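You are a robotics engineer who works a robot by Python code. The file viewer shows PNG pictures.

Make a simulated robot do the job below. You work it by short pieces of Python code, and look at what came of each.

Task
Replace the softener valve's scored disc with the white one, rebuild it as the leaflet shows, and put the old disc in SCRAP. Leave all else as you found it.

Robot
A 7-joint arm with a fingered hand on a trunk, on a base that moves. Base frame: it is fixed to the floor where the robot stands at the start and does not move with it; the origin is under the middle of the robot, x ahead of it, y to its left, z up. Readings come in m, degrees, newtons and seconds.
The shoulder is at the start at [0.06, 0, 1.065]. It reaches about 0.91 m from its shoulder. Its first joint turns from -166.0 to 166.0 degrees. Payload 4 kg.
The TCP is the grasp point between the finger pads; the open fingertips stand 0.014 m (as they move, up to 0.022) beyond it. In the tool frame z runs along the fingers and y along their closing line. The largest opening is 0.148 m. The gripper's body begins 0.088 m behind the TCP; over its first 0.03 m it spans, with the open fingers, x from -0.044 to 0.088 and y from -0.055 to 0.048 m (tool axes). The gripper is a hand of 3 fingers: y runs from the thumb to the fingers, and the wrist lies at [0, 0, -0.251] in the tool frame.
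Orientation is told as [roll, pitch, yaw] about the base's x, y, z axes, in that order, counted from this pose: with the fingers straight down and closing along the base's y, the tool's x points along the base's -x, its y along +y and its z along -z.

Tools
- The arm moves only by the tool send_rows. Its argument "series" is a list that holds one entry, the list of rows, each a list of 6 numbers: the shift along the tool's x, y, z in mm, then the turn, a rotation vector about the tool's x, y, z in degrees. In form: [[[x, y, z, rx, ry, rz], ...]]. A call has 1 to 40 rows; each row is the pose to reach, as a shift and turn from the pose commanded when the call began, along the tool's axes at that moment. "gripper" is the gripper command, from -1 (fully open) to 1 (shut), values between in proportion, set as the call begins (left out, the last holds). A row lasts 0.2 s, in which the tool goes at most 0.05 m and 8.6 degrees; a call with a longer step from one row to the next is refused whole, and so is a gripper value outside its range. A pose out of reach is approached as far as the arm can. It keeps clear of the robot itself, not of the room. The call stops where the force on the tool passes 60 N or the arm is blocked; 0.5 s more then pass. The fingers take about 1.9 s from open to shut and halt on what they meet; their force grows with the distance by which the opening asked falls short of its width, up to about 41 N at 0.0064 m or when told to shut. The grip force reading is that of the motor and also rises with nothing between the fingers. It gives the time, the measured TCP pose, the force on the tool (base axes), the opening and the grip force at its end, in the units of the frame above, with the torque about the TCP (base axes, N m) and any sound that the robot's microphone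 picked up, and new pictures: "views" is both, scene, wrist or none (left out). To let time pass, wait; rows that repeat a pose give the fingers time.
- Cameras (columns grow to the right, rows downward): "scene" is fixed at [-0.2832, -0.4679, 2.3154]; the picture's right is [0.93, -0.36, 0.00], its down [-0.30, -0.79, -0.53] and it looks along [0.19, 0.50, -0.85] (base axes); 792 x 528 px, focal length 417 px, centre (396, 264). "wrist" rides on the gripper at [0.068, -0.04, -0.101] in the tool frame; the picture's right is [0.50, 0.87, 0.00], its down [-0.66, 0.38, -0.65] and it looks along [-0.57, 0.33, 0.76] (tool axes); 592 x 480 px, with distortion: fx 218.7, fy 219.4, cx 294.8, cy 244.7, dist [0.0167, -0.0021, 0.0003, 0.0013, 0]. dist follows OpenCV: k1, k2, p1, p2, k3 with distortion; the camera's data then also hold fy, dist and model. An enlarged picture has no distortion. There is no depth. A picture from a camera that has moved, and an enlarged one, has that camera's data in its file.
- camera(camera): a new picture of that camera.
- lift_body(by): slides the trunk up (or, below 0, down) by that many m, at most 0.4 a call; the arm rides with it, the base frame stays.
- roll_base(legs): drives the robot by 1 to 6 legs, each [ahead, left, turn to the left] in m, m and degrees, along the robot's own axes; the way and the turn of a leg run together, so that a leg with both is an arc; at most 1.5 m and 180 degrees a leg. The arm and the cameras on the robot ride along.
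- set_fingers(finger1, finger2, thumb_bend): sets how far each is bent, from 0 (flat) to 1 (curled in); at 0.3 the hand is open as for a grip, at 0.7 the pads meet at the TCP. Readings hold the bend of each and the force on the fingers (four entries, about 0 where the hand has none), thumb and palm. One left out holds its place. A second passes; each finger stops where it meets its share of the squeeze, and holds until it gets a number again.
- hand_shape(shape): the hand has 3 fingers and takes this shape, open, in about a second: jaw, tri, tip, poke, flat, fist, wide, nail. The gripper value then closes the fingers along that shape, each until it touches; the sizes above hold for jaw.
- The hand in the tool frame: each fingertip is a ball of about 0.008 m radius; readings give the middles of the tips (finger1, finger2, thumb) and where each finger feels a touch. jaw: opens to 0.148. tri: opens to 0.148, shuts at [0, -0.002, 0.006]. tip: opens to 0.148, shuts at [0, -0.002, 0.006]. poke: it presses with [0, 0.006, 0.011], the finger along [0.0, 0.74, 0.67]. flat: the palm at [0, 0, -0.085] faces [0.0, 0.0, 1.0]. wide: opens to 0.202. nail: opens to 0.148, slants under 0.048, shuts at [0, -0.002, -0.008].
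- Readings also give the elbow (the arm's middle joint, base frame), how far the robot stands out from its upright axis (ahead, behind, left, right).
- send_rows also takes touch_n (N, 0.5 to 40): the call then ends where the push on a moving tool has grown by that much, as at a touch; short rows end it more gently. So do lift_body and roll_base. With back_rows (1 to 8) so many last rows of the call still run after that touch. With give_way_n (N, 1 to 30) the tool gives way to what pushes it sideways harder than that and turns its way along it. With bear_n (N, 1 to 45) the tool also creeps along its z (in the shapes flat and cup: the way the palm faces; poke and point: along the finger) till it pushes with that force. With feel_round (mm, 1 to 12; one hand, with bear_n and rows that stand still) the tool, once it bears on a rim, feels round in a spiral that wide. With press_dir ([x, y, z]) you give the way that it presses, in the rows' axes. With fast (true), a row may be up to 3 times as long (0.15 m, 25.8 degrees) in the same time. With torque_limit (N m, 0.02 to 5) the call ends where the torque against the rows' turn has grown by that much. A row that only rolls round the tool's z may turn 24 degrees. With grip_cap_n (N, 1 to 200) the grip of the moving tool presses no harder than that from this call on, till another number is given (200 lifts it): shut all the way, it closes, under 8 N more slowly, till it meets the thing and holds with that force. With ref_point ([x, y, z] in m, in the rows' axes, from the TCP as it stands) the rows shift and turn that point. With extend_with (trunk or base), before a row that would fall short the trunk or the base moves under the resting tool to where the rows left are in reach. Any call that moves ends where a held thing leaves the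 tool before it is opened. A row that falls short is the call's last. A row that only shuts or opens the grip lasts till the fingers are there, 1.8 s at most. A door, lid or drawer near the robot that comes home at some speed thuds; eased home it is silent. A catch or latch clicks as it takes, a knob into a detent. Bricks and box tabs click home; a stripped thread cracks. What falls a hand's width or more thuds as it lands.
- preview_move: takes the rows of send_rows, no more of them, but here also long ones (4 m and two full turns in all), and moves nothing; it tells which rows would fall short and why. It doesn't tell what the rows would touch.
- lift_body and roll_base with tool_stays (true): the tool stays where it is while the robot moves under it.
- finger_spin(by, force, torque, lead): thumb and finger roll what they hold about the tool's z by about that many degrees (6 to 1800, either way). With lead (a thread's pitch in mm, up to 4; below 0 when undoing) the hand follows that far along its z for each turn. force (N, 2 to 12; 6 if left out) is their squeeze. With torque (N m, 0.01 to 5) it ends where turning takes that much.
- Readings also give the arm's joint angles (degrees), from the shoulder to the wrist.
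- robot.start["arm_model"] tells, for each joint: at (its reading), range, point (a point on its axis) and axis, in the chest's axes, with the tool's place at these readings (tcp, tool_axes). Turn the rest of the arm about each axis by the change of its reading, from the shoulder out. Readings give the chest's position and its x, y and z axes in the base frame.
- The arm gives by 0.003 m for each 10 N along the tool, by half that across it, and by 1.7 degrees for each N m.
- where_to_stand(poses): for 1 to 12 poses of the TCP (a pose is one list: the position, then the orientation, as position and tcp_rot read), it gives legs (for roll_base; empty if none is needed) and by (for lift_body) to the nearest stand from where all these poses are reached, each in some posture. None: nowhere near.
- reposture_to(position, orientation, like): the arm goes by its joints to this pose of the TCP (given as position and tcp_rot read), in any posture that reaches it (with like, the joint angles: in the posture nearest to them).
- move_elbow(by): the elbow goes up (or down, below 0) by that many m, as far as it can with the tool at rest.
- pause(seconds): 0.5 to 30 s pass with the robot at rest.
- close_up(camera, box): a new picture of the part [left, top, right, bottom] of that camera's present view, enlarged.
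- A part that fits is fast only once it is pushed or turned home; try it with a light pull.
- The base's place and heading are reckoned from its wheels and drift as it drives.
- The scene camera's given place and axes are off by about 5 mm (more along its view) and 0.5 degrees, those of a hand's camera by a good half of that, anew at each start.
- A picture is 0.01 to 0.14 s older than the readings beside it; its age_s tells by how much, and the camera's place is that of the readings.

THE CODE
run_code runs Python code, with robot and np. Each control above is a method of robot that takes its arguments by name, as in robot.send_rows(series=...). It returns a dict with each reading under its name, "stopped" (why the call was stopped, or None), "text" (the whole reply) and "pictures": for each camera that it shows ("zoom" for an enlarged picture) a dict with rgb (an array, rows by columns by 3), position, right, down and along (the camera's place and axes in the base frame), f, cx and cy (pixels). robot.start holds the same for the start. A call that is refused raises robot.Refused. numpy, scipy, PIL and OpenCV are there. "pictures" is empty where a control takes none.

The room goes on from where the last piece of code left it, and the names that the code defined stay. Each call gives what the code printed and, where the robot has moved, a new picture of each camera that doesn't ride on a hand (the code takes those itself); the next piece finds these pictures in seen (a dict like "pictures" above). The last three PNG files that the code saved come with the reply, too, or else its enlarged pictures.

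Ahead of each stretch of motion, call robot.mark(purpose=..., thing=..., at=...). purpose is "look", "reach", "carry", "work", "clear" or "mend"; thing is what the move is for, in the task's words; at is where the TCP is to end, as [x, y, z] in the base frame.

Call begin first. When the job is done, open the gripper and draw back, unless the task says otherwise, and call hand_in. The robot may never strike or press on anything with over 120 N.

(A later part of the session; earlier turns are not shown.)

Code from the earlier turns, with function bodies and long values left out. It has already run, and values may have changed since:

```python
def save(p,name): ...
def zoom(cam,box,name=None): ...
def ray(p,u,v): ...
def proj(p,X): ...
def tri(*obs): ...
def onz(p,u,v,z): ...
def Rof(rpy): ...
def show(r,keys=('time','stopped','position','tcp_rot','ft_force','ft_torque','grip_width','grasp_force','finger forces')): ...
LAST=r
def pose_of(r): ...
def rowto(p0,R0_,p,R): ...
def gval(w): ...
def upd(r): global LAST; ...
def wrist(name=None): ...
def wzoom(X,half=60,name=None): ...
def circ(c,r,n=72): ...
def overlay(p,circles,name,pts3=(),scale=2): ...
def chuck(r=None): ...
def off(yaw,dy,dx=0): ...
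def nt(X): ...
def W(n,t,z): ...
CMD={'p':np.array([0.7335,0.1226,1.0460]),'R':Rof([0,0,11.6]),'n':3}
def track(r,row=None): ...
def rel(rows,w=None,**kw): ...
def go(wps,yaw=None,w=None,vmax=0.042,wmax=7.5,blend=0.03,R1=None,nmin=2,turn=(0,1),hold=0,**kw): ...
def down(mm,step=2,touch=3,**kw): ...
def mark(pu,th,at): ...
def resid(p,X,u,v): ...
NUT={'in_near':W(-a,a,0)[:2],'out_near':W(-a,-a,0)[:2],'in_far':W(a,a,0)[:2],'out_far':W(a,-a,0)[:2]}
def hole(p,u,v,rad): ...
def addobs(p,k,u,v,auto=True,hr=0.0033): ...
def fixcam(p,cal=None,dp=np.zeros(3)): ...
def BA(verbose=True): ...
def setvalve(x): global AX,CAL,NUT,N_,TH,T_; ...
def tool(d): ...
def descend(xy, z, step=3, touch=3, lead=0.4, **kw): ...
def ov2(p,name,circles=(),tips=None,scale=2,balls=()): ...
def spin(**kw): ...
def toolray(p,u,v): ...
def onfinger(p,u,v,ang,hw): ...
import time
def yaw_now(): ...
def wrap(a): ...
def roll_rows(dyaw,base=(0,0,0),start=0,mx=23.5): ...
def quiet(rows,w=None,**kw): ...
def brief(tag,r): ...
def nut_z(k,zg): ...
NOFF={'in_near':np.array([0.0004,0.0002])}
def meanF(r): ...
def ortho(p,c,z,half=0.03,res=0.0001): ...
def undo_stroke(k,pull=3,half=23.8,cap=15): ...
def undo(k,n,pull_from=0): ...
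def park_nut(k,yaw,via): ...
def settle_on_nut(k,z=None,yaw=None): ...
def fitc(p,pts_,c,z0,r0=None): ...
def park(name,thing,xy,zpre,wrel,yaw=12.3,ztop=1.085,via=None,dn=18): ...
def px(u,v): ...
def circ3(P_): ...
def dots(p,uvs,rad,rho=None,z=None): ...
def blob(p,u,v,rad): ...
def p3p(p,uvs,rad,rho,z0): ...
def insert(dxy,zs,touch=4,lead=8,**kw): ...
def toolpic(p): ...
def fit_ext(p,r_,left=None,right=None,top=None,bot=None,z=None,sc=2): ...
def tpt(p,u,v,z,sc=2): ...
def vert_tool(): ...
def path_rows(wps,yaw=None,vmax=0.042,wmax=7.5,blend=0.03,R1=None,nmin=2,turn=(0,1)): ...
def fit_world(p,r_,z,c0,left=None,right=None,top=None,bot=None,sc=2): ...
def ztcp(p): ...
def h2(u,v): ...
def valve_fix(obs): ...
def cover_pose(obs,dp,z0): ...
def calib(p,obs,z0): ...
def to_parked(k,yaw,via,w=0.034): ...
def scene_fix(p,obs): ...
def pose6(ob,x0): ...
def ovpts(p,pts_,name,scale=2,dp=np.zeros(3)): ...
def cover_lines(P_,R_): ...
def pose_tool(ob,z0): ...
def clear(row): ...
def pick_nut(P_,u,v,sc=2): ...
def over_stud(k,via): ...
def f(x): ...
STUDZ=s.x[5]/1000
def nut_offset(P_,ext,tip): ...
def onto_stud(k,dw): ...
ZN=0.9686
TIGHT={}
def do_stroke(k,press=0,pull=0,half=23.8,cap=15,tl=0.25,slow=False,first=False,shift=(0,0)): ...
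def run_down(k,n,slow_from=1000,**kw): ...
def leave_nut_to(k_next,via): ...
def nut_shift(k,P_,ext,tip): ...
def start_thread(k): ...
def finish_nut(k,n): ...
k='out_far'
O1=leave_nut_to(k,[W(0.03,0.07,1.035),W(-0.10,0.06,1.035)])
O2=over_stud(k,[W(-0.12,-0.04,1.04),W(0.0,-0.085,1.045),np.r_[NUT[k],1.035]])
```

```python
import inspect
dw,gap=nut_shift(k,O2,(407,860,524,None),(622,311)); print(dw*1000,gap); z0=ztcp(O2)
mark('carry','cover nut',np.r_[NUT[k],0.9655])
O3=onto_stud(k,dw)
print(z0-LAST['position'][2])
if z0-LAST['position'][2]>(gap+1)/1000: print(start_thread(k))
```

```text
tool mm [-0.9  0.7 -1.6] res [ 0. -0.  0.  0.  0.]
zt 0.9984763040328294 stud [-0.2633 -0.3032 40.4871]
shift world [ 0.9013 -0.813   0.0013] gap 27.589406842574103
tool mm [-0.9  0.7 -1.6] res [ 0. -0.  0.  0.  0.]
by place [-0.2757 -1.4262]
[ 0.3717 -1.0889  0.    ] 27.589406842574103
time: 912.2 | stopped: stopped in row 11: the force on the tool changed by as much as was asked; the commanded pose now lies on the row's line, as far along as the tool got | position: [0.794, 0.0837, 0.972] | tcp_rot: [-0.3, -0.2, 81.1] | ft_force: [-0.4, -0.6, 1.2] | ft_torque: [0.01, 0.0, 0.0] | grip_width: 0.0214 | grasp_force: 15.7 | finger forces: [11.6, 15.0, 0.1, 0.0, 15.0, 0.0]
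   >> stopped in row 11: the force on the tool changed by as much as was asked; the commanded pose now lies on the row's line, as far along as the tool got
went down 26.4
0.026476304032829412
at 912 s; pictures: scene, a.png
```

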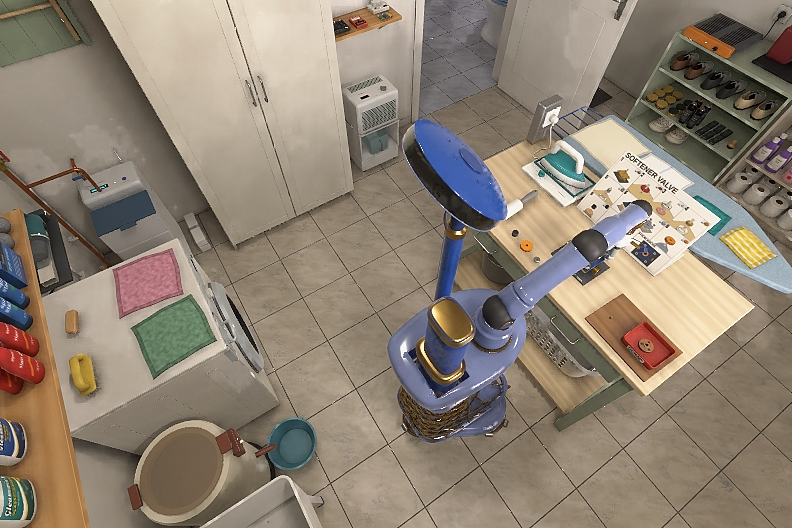

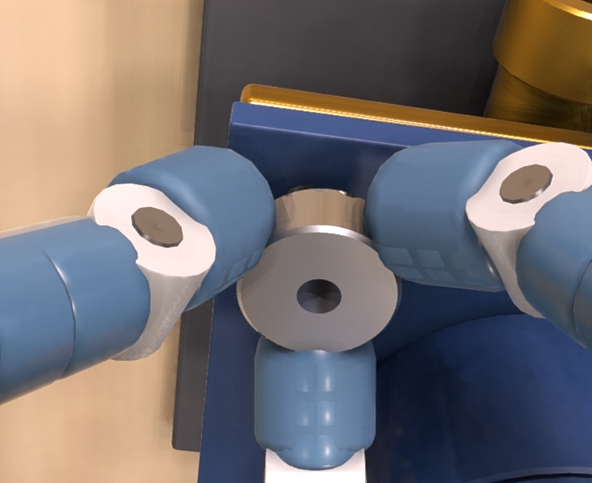

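```python
print(CMD['p'],ZN,NOFF,NUT[k])
P_=wzoom(np.r_[NUT[k],0.960],40); ov2(P_,'a.png',[(*NUT[k],0.958,0.002),(*NUT[k],0.9517,0.004)])
ov2(O2,'b.png',[(*NUT[k],0.958,0.002),(*NUT[k],0.9517,0.004)])
```

```text
[0.794  0.0837 0.972 ] 0.9686 {'in_near': array([0.0004, 0.0002])} [0.7936 0.0855]
at 912 s; pictures: a.png, b.png
```

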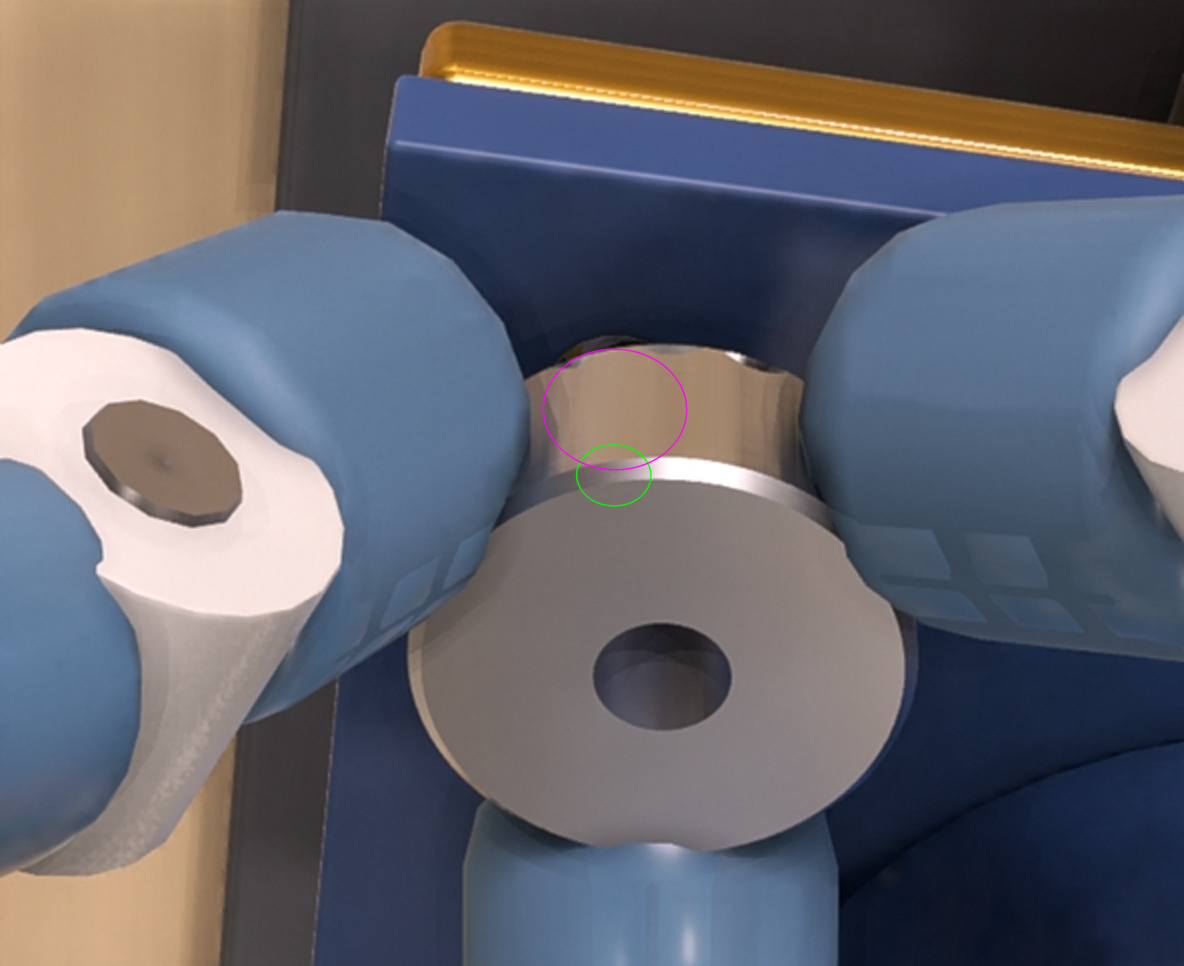

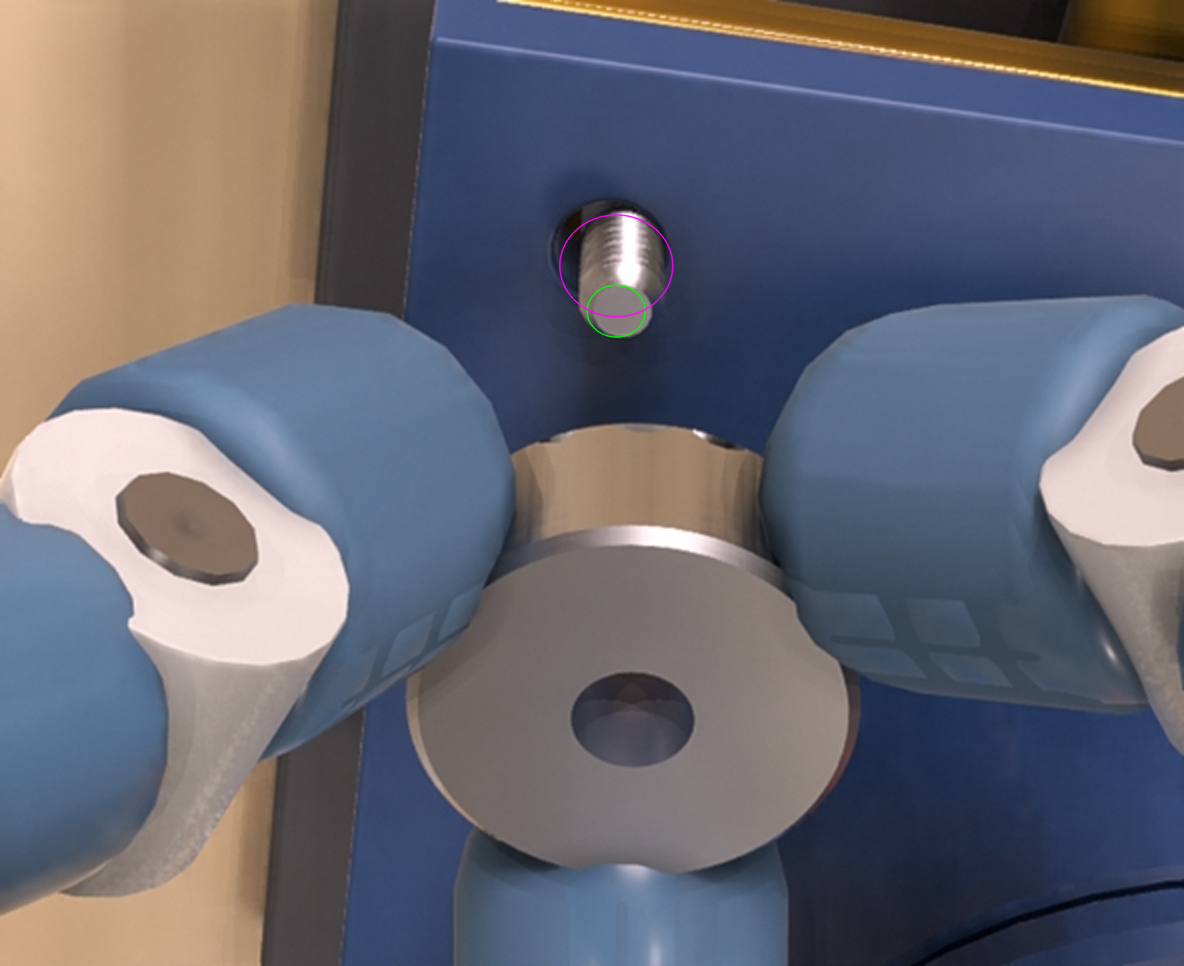

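```python
zt2=0.99848; zt3=ztcp(P_); print(zt3)
c2=tpt(O2,433,40,zt2-0.951); c3=tpt(P_,395,143,zt3-0.951); print(c2*1000,c3*1000,(c3-c2)*1000)
h2=tpt(O2,608,199,zt2-0.951); h3=tpt(P_,607,336,zt3-0.951); print(h2*1000,h3*1000,(h3-h2)*1000)
st2=tpt(O2,622,311,zt2-STUDZ)
nv=fit_ext(P_,0.0125,408,918,456,None)
for d in (c3-c2,h3-h2):
    st3=st2+d; dd=st3-(nv+[0,0,0.0145]); print('stud-nut tool',dd*1000,'world',CMD['R']@np.r_[dd[:2],0]*1000)
print(NUT[k]-(CMD['p']+CMD['R']@nv)[:2])
print(vert_tool())
```

```text
0.9721596910581402
[  7.5428 -19.3519  47.48  ] [  6.4336 -19.5092  21.1597] [ -1.1091  -0.1573 -26.3203]
[ 3.4192 -3.5548 47.48  ] [ 1.8126 -4.2333 21.1597] [ -1.6066  -0.6785 -26.3203]
tool mm [-0.6  0.5 -2. ] res [-0. -0.  0.  0.  0.]
stud-nut tool [-0.8231 -0.9695  1.709 ] world [1.0852 0.6632 0.0079]
stud-nut tool [-1.3206 -1.4907  1.709 ] world [1.6771 1.074  0.0124]
[0.0001 0.0012]
[0.0035 0.0052 1.    ]
at 912 s; pictures: none, as the robot has not moved
```

```python
mark('mend','cover nut',np.r_[NUT[k],0.968])
d=np.array([0.0012,0.0011]); z0=LAST['position'][2]
rows=[list(tool([d[0]*s,d[1]*s,-z/1000]))+[0,0,0] for s,z in ((0.4,-1.0),(1,-0.8),(1,0.5),(1,1.7),(1,2.9),(1,4.1),(1,5.3),(1,6.5),(1,7.7))]
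r=rel(rows,touch_n=3)
print((z0-LAST['position'][2])*1000)
P_=wzoom(np.r_[NUT[k],0.960],40); ov2(P_,'a.png',[(*NUT[k],0.958,0.002),(*NUT[k],0.9517,0.004)])
```

```text
time: 914.7 | stopped: stopped in row 9: the force on the tool changed by as much as was asked; the commanded pose now lies on the row's line, as far along as the tool got | position: [0.7949, 0.0857, 0.9659] | tcp_rot: [-0.3, -0.2, 81.1] | ft_force: [-0.2, -1.3, 1.2] | ft_torque: [-0.03, -0.07, 0.05] | grip_width: 0.0213 | grasp_force: 14.7 | finger forces: [11.2, 15.2, 0.0, 0.1, 15.7, 0.1]
   >> stopped in row 9: the force on the tool changed by as much as was asked; the commanded pose now lies on the row's line, as far along as the tool got
6.099999999999994
at 915 s; pictures: scene, a.png
```

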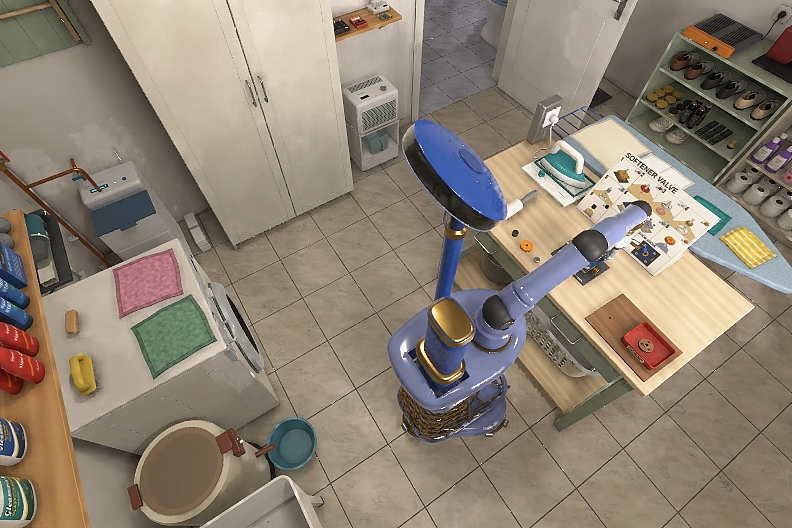

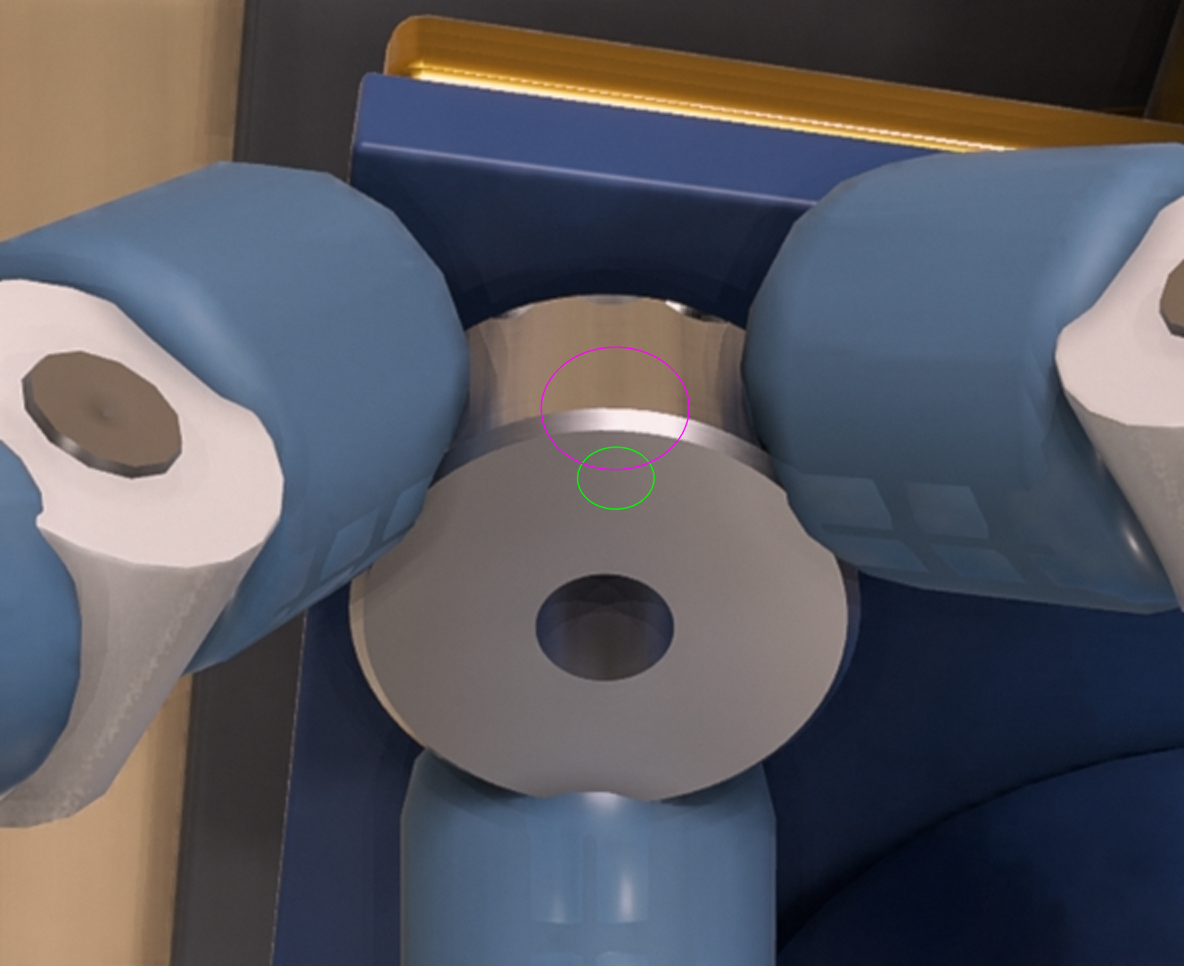

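```python
ok=start_thread(k); print(ok)
if ok: print(run_down(k,10,slow_from=1130))
```

```text
47 t915.7 p[0.7946, 0.0856, 0.9658] yaw33.9 F[-1.8, -0.3, 3.5] Tz0.04 w0.0207 g15.3 []
95 t919.7 p[0.7936, 0.0865, 0.9683] yaw33.3 F[1.5, 1.8, 0.8] Tz0.02 w0.0206 g15.6 []
143 t923.7 p[0.7939, 0.0845, 0.9689] yaw33.8 F[-0.6, 0.1, -7.0] Tz0.05 w0.0207 g14.7 []
True
190 t927.5 p[0.7942, 0.085, 0.9669] yaw33.3 F[0.2, -0.9, -0.8] Tz0.01 w0.0208 g15.3 []
238 t930.5 p[0.7945, 0.0853, 0.9649] yaw33.2 F[-2.1, -0.1, -0.4] Tz0.03 w0.0191 g11.3 []
286 t934.0 p[0.7929, 0.0845, 0.9682] yaw33.5 F[0.1, 1.3, -0.8] Tz0.04 w0.02 g10.5 []
334 t937.0 p[0.7923, 0.0855, 0.9677] yaw33.2 F[-2.5, 0.5, 0.0] Tz0.01 w0.0209 g15.2 []
382 t940.2 p[0.7936, 0.0857, 0.9673] yaw33.1 F[0.7, 1.0, -0.9] Tz0.02 w0.0191 g10.2 []
430 t944.9 p[0.7932, 0.087, 0.967] yaw33.6 F[-1.5, -0.6, -1.7] Tz0.01 w0.0196 g11.0 []
478 t948.6 p[0.7941, 0.0867, 0.968] yaw32.9 F[3.8, 0.8, 0.3] Tz0.05 w0.021 g15.2 []
526 t951.8 p[0.7933, 0.0869, 0.9674] yaw33.0 F[1.1, 0.5, 0.4] Tz0.05 w0.0223 g10.6 []
574 t955.4 p[0.7931, 0.0865, 0.9682] yaw33.4 F[-2.2, 1.4, -0.4] Tz0.03 w0.0194 g12.0 []
621 t958.8 p[0.7928, 0.0869, 0.9677] yaw33.5 F[-0.7, 2.4, -0.3] Tz0.02 w0.0221 g11.9 []
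running
at 959 s; pictures: scene
```

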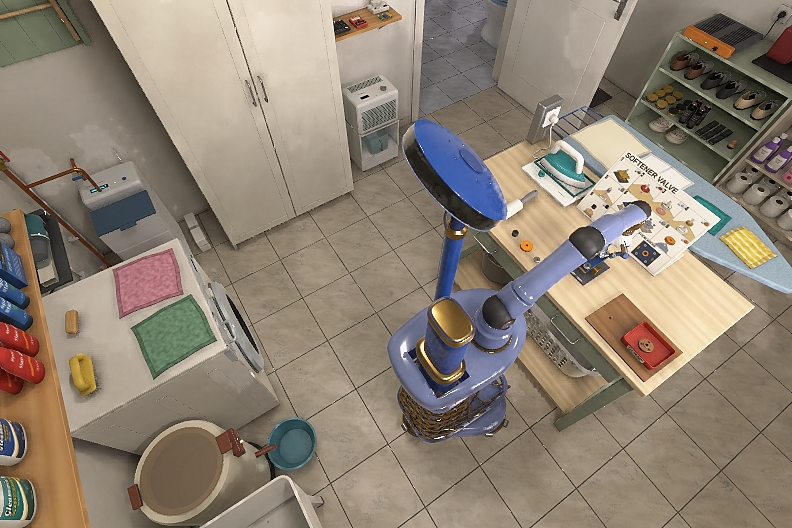

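```python
print(run_down(k,11,slow_from=1130))
```

```text
670 t962.1 p[0.7938, 0.0866, 0.9682] yaw32.9 F[0.7, 3.3, 0.0] Tz0.02 w0.0202 g15.4 []
717 t965.7 p[0.7937, 0.0848, 0.9664] yaw33.4 F[0.1, -0.8, 1.0] Tz0.03 w0.0223 g10.5 []
765 t968.9 p[0.7937, 0.0866, 0.9666] yaw33.3 F[-0.3, 2.4, 0.2] Tz0.01 w0.0205 g15.5 []
813 t972.1 p[0.7925, 0.0836, 0.9659] yaw33.3 F[-2.6, -1.4, -0.5] Tz0.02 w0.0205 g15.3 []
861 t975.3 p[0.7926, 0.0864, 0.9656] yaw33.4 F[-1.4, 0.8, -0.2] Tz0.04 w0.0191 g10.1 []
909 t978.4 p[0.7932, 0.0846, 0.9663] yaw33.0 F[-3.9, 1.2, 0.9] Tz0.06 w0.0202 g15.0 []
957 t981.5 p[0.7926, 0.0854, 0.9669] yaw33.2 F[-3.4, 0.6, 1.0] Tz0.03 w0.0211 g15.2 []
1004 t985.5 p[0.7934, 0.0863, 0.9651] yaw33.6 F[-1.9, 0.2, 0.3] Tz0.06 w0.0207 g11.2 []
1052 t988.6 p[0.7934, 0.0851, 0.9663] yaw33.4 F[-1.2, 0.0, -0.4] Tz0.03 w0.0186 g10.2 []
1100 t992.2 p[0.7945, 0.0862, 0.9653] yaw33.2 F[2.1, 3.3, 0.1] Tz0.01 w0.0203 g15.2 []
1148 t995.5 p[0.7932, 0.0857, 0.9649] yaw33.0 F[-0.1, -0.5, 0.3] Tz0.02 w0.0205 g10.7 []
running
at 995 s; pictures: scene
```

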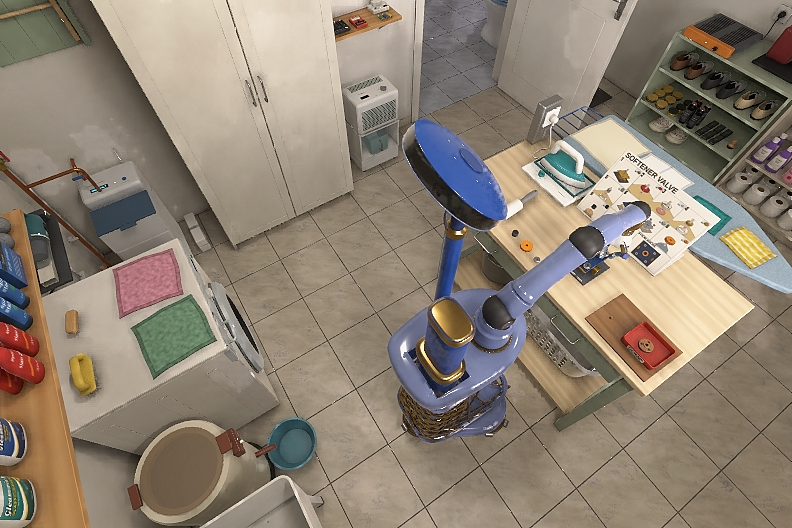

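```python
def finish_nut(k,n):
    for i in range(n):
        near=TIGHT[k]>=1130 or LAST['ft_torque'][2]>0.11
        r=do_stroke(k,slow=near,cap=24 if near else 15,tl=0.27 if near else 0.2)
        if r is None: return 'problem'
        if r['stopped'] and near: return 'torque stop'
        if r['ft_torque'][2]>0.215: return 'tight'
    return 'running'
print(finish_nut(k,9))
P_=wzoom(np.r_[NUT[k],0.960],50,'a.png')
```

```text
1196 t999.4 p[0.7928, 0.0856, 0.9651] yaw33.5 F[-1.2, -1.1, 0.6] Tz0.04 w0.0199 g21.2 []
1243 t1003.6 p[0.7938, 0.0856, 0.9646] yaw33.5 F[0.0, 2.2, -0.2] Tz0.03 w0.0195 g18.3 []
1291 t1007.5 p[0.7917, 0.0853, 0.9668] yaw33.4 F[-4.1, -0.9, -0.2] Tz0.01 w0.0209 g24.3 []
1339 t1011.7 p[0.793, 0.0861, 0.9651] yaw33.3 F[-3.1, 1.1, -0.9] Tz0.04 w0.0221 g24.1 []
1386 t1015.8 p[0.793, 0.0859, 0.9644] yaw33.6 F[-1.6, 0.1, 0.0] Tz0.02 w0.0219 g24.5 []
1434 t1019.9 p[0.7931, 0.0853, 0.9641] yaw33.4 F[-1.5, -1.0, -0.8] Tz0.16 w0.0202 g23.9 []
1475 t1024.1 p[0.7939, 0.086, 0.9652] yaw40.7 F[0.0, 0.3, 1.2] Tz0.27 w0.0203 g24.3 ['stopped in row 7: the torque grew by the amount asked; the commanded pose is now the measured one']
torque stop
at 1024 s; pictures: scene, a.png
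```

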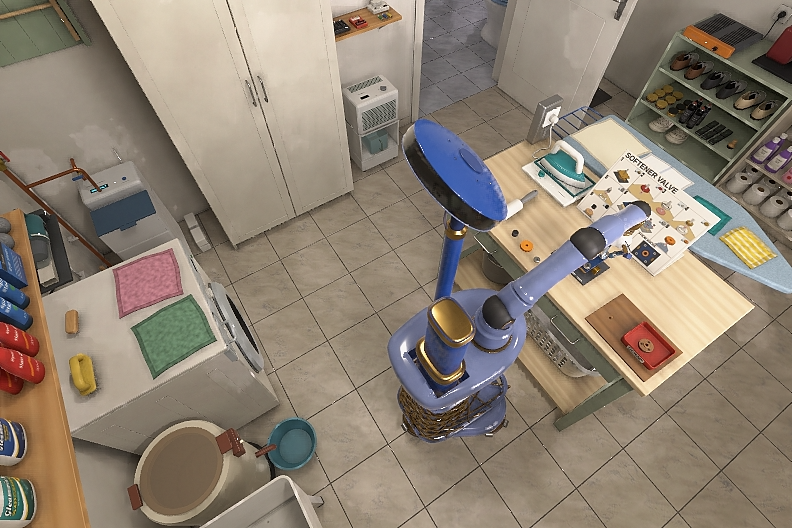

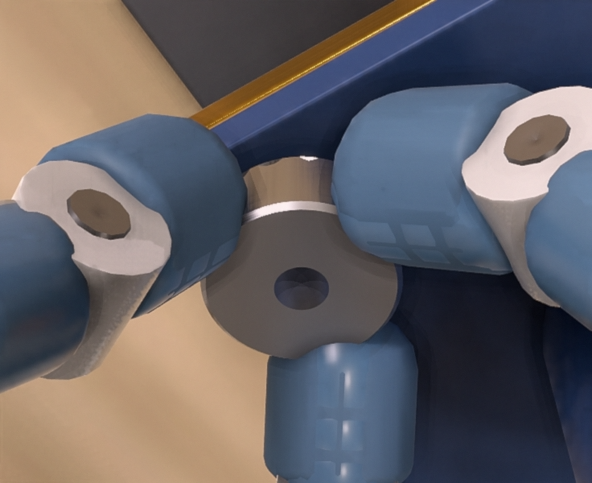

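```python
k='in_near'
O1=leave_nut_to(k,[W(0.035,-0.07,1.045),W(-0.10,-0.05,1.04)])
```

```text
time: 1025.2 | stopped: None | position: [0.794, 0.0859, 0.9648] | tcp_rot: [-0.3, -0.1, 40.4] | ft_force: [-0.6, 0.6, 0.9] | ft_torque: [-0.03, 0.0, 0.02] | grip_width: 0.0343 | grasp_force: 0.1 | finger forces: [0.1, 0.0, 0.0, 0.0, 0.0, 0.1]
   >> mean force: [0.55, 0.02, 0.58]
   innov mm [ 0.1 -0.1 -0.4] cmd [0.794  0.0859 0.965 ]
time: 1029.4 | stopped: None | position: [0.5706, 0.1873, 0.923] | tcp_rot: [0.0, 0.0, 20.8] | ft_force: [0.0, -0.1, 0.6] | ft_torque: [0.02, -0.02, -0.04] | grip_width: 0.0318 | grasp_force: 0.1 | finger forces: [0.1, 0.1, 0.1, 0.0, 0.1, 0.0]
   innov mm [-0.4  1.1  1. ] cmd [0.5709 0.1866 0.9223]
at 1029 s; pictures: scene, a.png
```

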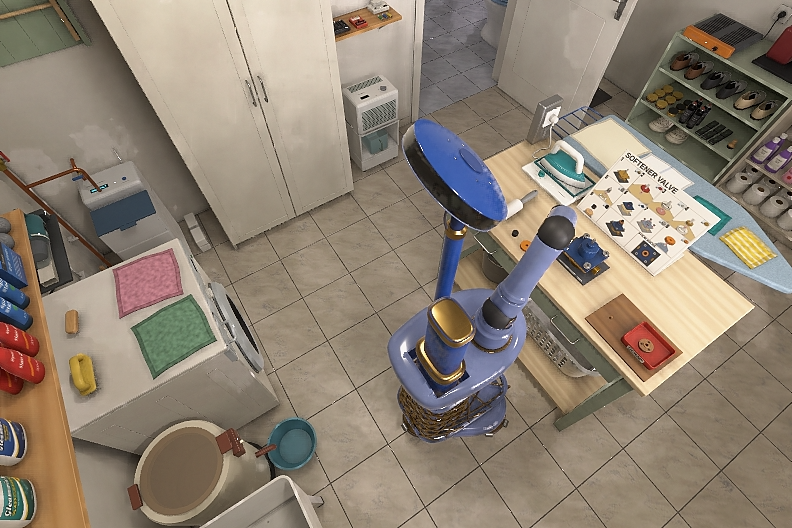

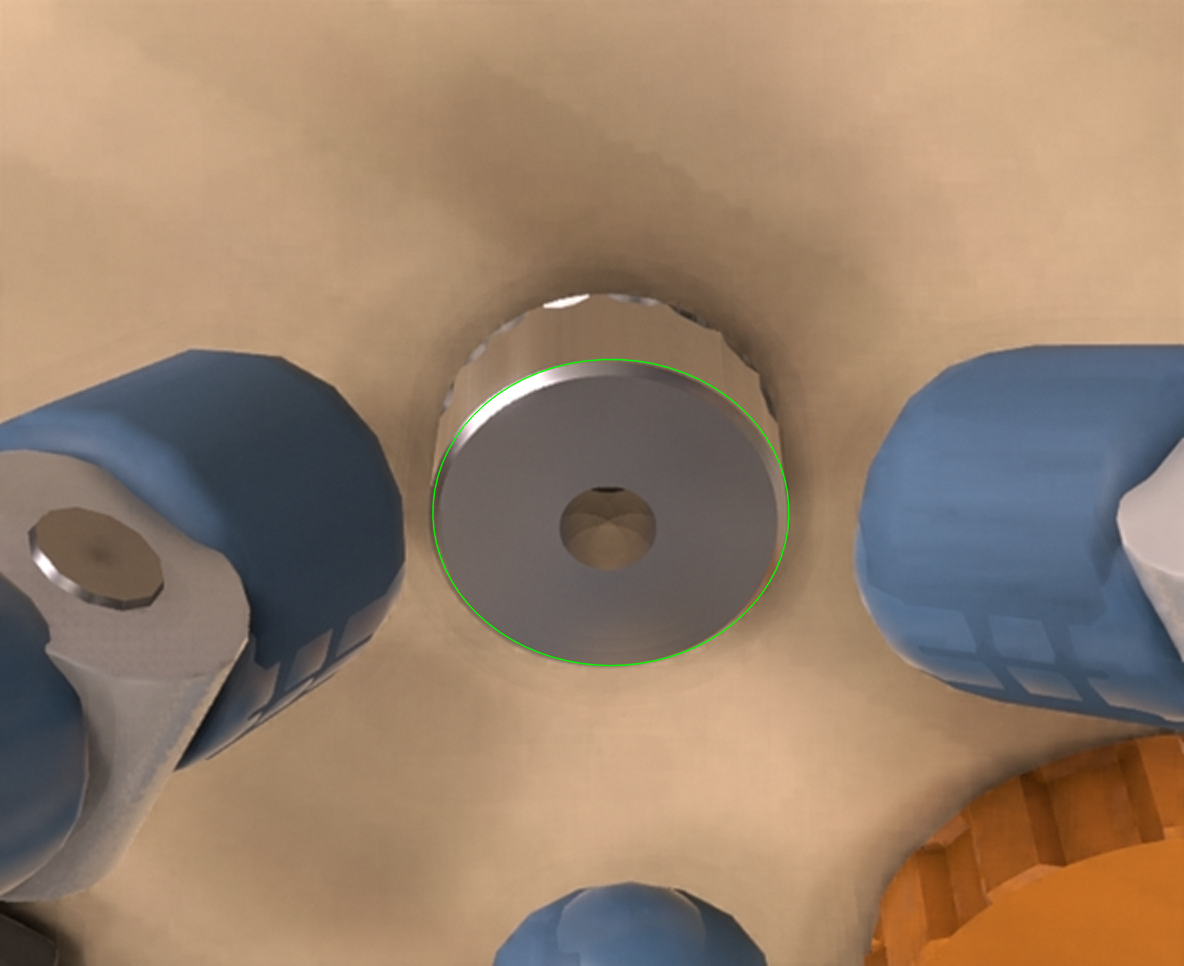

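```python
pick_nut(O1,608,528)
if 0.018<LAST['grip_width']<0.025:
    O2=over_stud(k,[W(-0.11,0.075,1.015),np.r_[NUT[k],1.015]])
```

```text
nut in tool [-0.1884 -1.2754 24.9375]
time: 1030.9 | stopped: None | position: [0.5731, 0.1855, 0.8981] | tcp_rot: [0.0, 0.0, 20.8] | ft_force: [-0.4, 0.3, 0.3] | ft_torque: [-0.02, -0.02, -0.02] | grip_width: 0.0296 | grasp_force: 0.0 | finger forces: [0.0, 0.0, 0.0, 0.0, 0.0, 0.0]
   innov mm [0.8 0.4 1.2] cmd [0.5725 0.1852 0.8973]
time: 1032.2 | stopped: None | position: [0.573, 0.1854, 0.8976] | tcp_rot: [0.0, 0.0, 20.8] | ft_force: [0.2, 0.1, 0.3] | ft_torque: [0.03, -0.01, -0.02] | grip_width: 0.0193 | grasp_force: 14.7 | finger forces: [13.2, 13.7, 0.0, 0.1, 12.7, 0.0]
   >> mean force: [0.01, -0.12, 0.46]
   innov mm [0.5 0.2 0.3] cmd [0.5727 0.1853 0.8974]
chuck tool [0.0012 0.0026 0.0054] dia 0.0179 world [0.571  0.1874 0.8922] tips [[0.0168, 0.0092, 0.0055], [-0.0149, 0.0081, 0.0053], [-0.0001, -0.0143, 0.0054]]
[[0.0106, 0.007, 0.0052], [-0.0104, 0.0073, 0.0054], [0.0004, -0.0109, 0.0048]]
time: 1034.8 | stopped: None | position: [0.6753, 0.1611, 0.9969] | tcp_rot: [0.0, 0.1, 20.8] | ft_force: [-0.1, -0.6, -0.2] | ft_torque: [0.01, -0.01, 0.06] | grip_width: 0.0192 | grasp_force: 15.3 | finger forces: [14.3, 14.6, 0.0, 0.0, 11.6, 0.0]
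   innov mm [ 0.7 -0.7 -1.1] cmd [0.6748 0.1616 0.9977]
chuck tool [0.0007 0.0029 0.0052] dia 0.0185 world [0.6736 0.1636 0.9917] tips [[0.0168, 0.0092, 0.0055], [-0.0152, 0.0096, 0.0048], [-0.0001, -0.0143, 0.0054]]
at 1035 s; pictures: scene, a.png
```

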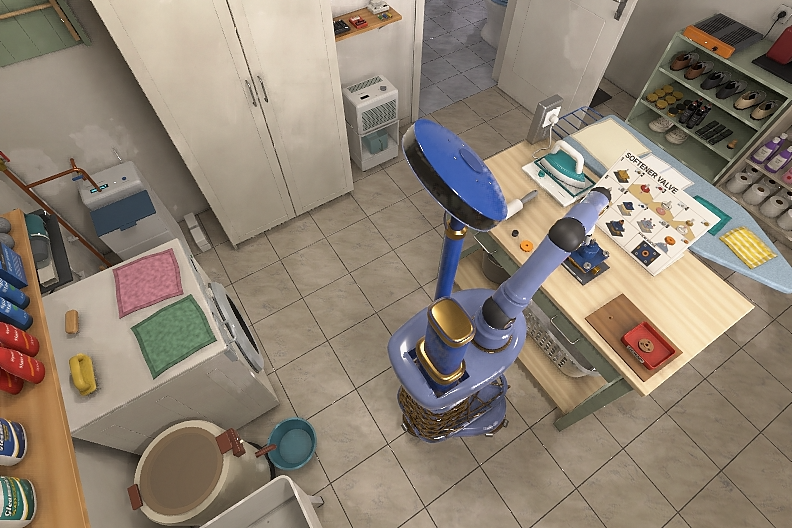

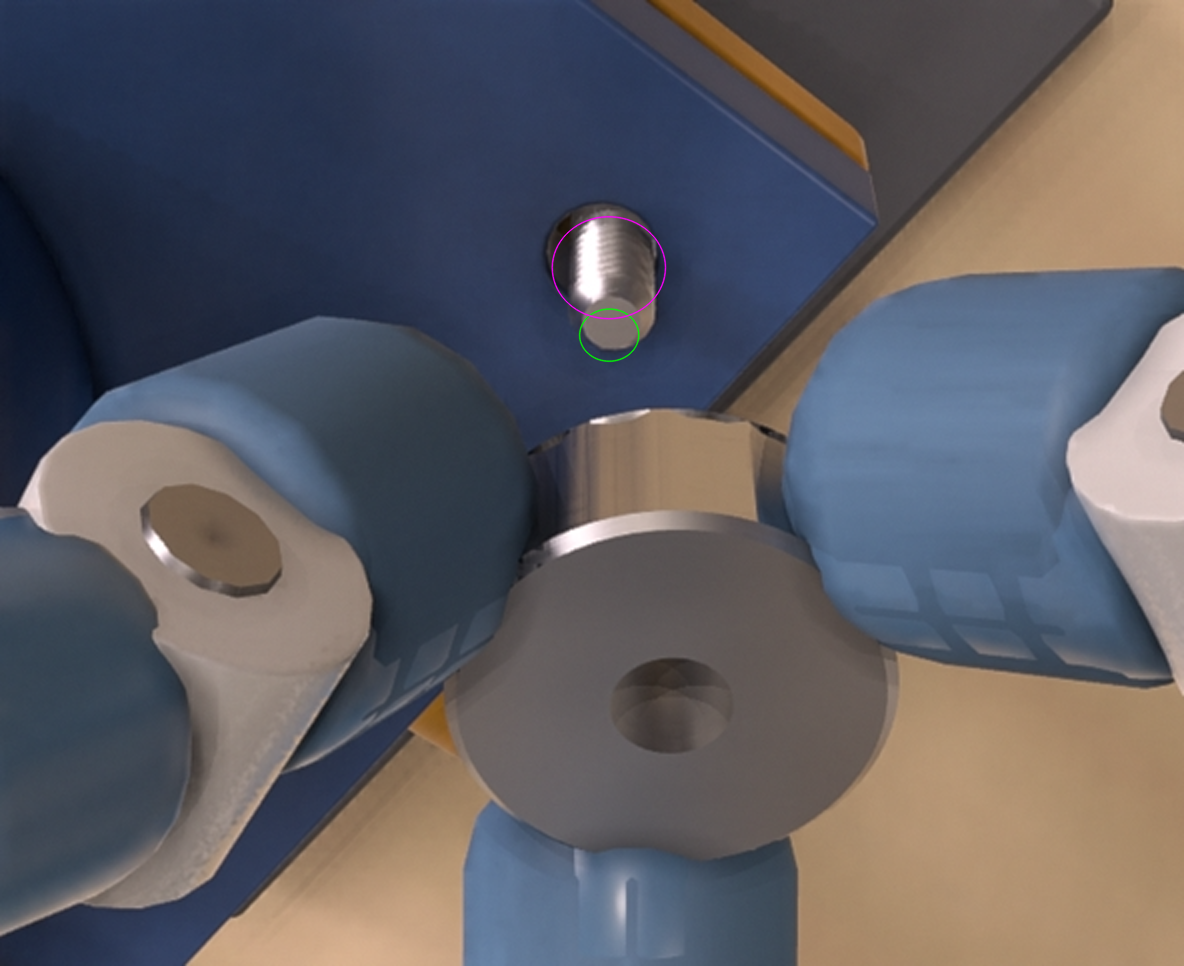

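```python
dw,gap=nut_shift(k,O2,(445,899,510,None),(611,323)); print(dw*1000,gap); z0=ztcp(O2)
dv,_=nut_offset(O2,(445,899,510,None),(611,323))
dw=0.5*dw+0.5*dv; print('use',dw*1000)
mark('carry','cover nut',np.r_[NUT[k],0.967])
O3=onto_stud(k,dw)
print(z0-LAST['position'][2])
if z0-LAST['position'][2]>(gap+1.3)/1000: print(start_thread(k))
```

```text
tool mm [ 0.7  2.1 -1.4] res [0. 0. 0. 0. 0.]
zt 0.9977496900182362 stud [-1.0874 -0.6978 39.7605]
shift world [ 2.6999 -2.0088 -0.0009] gap 26.614870691150536
tool mm [ 0.7  2.1 -1.4] res [0. 0. 0. 0. 0.]
by place [ 1.211  -1.0566]
[ 2.0299 -1.5803  0.    ] 26.614870691150536
tool mm [ 0.7  2.1 -1.4] res [0. 0. 0. 0. 0.]
zt 0.9977496900182362 stud [-1.0874 -0.6978 39.7605]
shift world [ 2.6999 -2.0088 -0.0009] gap 26.614870691150536
use [ 2.3649 -1.7945 -0.0005]
time: 1037.7 | stopped: stopped in row 12: the force on the tool changed by as much as was asked; the commanded pose now lies on the row's line, as far along as the tool got | position: [0.6757, 0.1604, 0.9675] | tcp_rot: [0.0, 0.0, 20.8] | ft_force: [-0.9, -0.8, 1.6] | ft_torque: [-0.01, -0.01, 0.0] | grip_width: 0.0193 | grasp_force: 14.4 | finger forces: [15.6, 15.8, 0.0, 0.0, 11.3, 0.0]
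   >> stopped in row 12: the force on the tool changed by as much as was asked; the commanded pose now lies on the row's line, as far along as the tool got
went down 29.7
0.030249690018236186
47 t1038.7 p[0.6762, 0.1605, 0.9676] yaw-26.4 F[-5.5, -1.5, 3.8] Tz0.08 w0.0199 g14.6 []
95 t1044.0 p[0.6758, 0.1603, 0.9665] yaw-26.3 F[-0.5, -0.8, 0.5] Tz0.04 w0.021 g11.0 []
142 t1048.8 p[0.6769, 0.1627, 0.9693] yaw-26.6 F[-2.9, -1.7, -7.6] Tz0.0 w0.0212 g15.0 []
True
at 1049 s; pictures: scene, a.png
```

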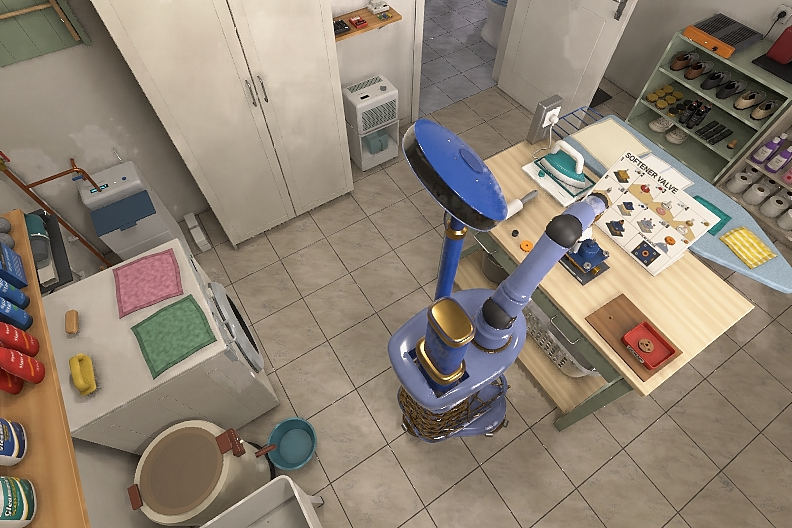

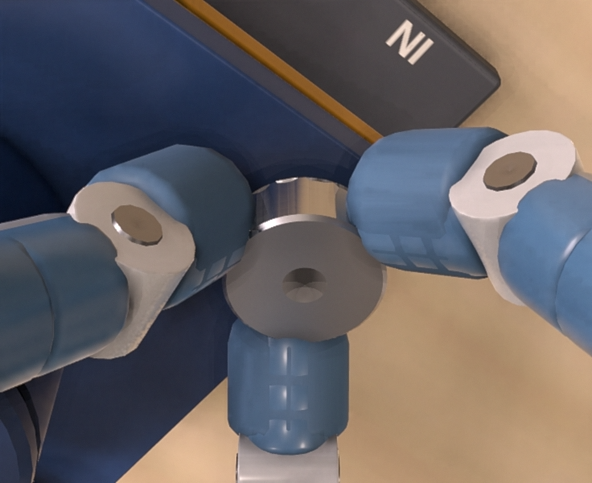

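```python
print(run_down(k,12,slow_from=1130))
```

```text
190 t1052.9 p[0.6752, 0.1618, 0.9669] yaw-26.8 F[-0.6, -3.4, -0.2] Tz0.0 w0.0208 g15.0 []
238 t1057.1 p[0.6741, 0.1624, 0.9669] yaw-26.3 F[-1.3, -1.4, -2.9] Tz0.02 w0.0219 g15.1 []
286 t1061.7 p[0.6747, 0.1621, 0.9685] yaw-26.7 F[0.6, 1.4, -2.8] Tz0.01 w0.0222 g14.3 []
333 t1065.4 p[0.6757, 0.162, 0.9674] yaw-26.7 F[1.0, -0.6, 0.8] Tz0.01 w0.0199 g14.9 []
381 t1069.0 p[0.6757, 0.1621, 0.9669] yaw-26.6 F[0.4, -0.2, -0.9] Tz0.04 w0.0224 g10.8 []
429 t1072.3 p[0.675, 0.1609, 0.9667] yaw-26.6 F[0.3, 3.3, -1.0] Tz-0.02 w0.022 g11.1 []
477 t1075.7 p[0.6745, 0.1631, 0.9688] yaw-26.6 F[-1.3, 0.2, 0.1] Tz0.02 w0.0221 g10.4 []
524 t1079.2 p[0.6775, 0.1634, 0.9661] yaw-26.6 F[2.1, -0.2, 0.3] Tz0.01 w0.0221 g10.6 []
572 t1082.9 p[0.6752, 0.1617, 0.9677] yaw-26.6 F[-0.1, 1.8, 0.4] Tz0.06 w0.0205 g14.8 []
620 t1086.3 p[0.6738, 0.1608, 0.9665] yaw-26.8 F[-1.5, -0.3, -0.3] Tz0.04 w0.02 g10.3 []
668 t1090.0 p[0.6733, 0.1608, 0.9663] yaw-26.6 F[-1.1, -0.9, -0.4] Tz0.01 w0.0215 g10.5 []
716 t1093.5 p[0.6778, 0.1614, 0.9655] yaw-26.6 F[-0.6, -1.6, -0.1] Tz0.04 w0.0195 g15.1 []
running
at 1094 s; pictures: scene
```

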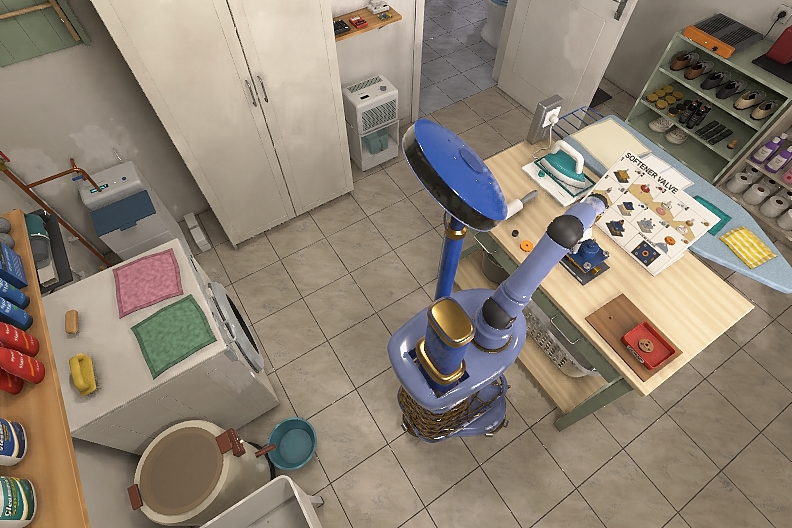

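```python
print(run_down(k,9,slow_from=1130))
```

```text
764 t1097.0 p[0.676, 0.1632, 0.9667] yaw-26.8 F[3.2, -1.4, -0.1] Tz0.01 w0.0225 g14.6 []
812 t1100.8 p[0.6757, 0.1625, 0.9658] yaw-26.9 F[0.0, -1.6, 0.5] Tz0.04 w0.021 g15.2 []
859 t1104.3 p[0.6745, 0.1609, 0.9661] yaw-26.4 F[-0.4, -0.5, -0.9] Tz0.05 w0.0189 g10.3 []
907 t1107.6 p[0.6742, 0.1619, 0.9659] yaw-26.8 F[-0.8, -0.2, 0.0] Tz0.03 w0.0208 g15.0 []
955 t1110.6 p[0.6743, 0.1621, 0.9661] yaw-26.8 F[-1.5, 1.0, 0.1] Tz0.04 w0.0212 g14.8 []
1003 t1113.8 p[0.6762, 0.1616, 0.967] yaw-26.6 F[-0.5, 0.1, 0.1] Tz0.02 w0.0202 g10.7 []
1050 t1117.8 p[0.6761, 0.1623, 0.9664] yaw-26.2 F[0.7, -1.0, -2.4] Tz0.01 w0.0203 g15.5 []
1098 t1122.1 p[0.6751, 0.161, 0.9657] yaw-26.8 F[-2.2, 0.2, -0.3] Tz0.0 w0.0213 g10.5 []
1146 t1125.5 p[0.674, 0.1602, 0.9656] yaw-26.7 F[0.6, 1.9, 0.0] Tz0.0 w0.0216 g15.2 []
running
at 1125 s; pictures: scene
```

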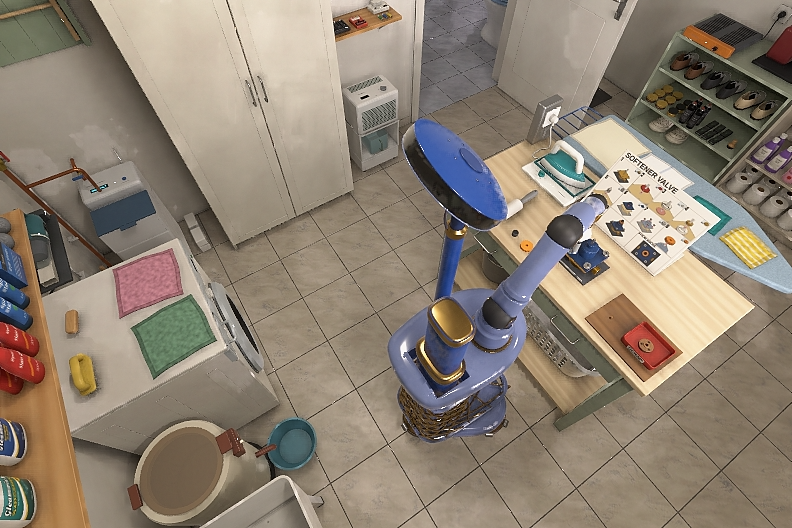

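```python
print(finish_nut(k,10))
P_=wzoom(np.r_[NUT[k],0.960],50,'a.png')
```

```text
1194 t1129.9 p[0.6744, 0.1616, 0.9641] yaw-26.4 F[0.7, 2.3, 0.6] Tz0.01 w0.0216 g23.0 []
1242 t1134.2 p[0.6749, 0.1614, 0.9635] yaw-26.7 F[0.8, -0.2, -0.1] Tz0.04 w0.0194 g17.2 []
1289 t1138.8 p[0.6747, 0.1619, 0.9652] yaw-26.2 F[1.1, 0.8, 0.8] Tz0.24 w0.0202 g23.8 []
tight
at 1139 s; pictures: scene, a.png
```

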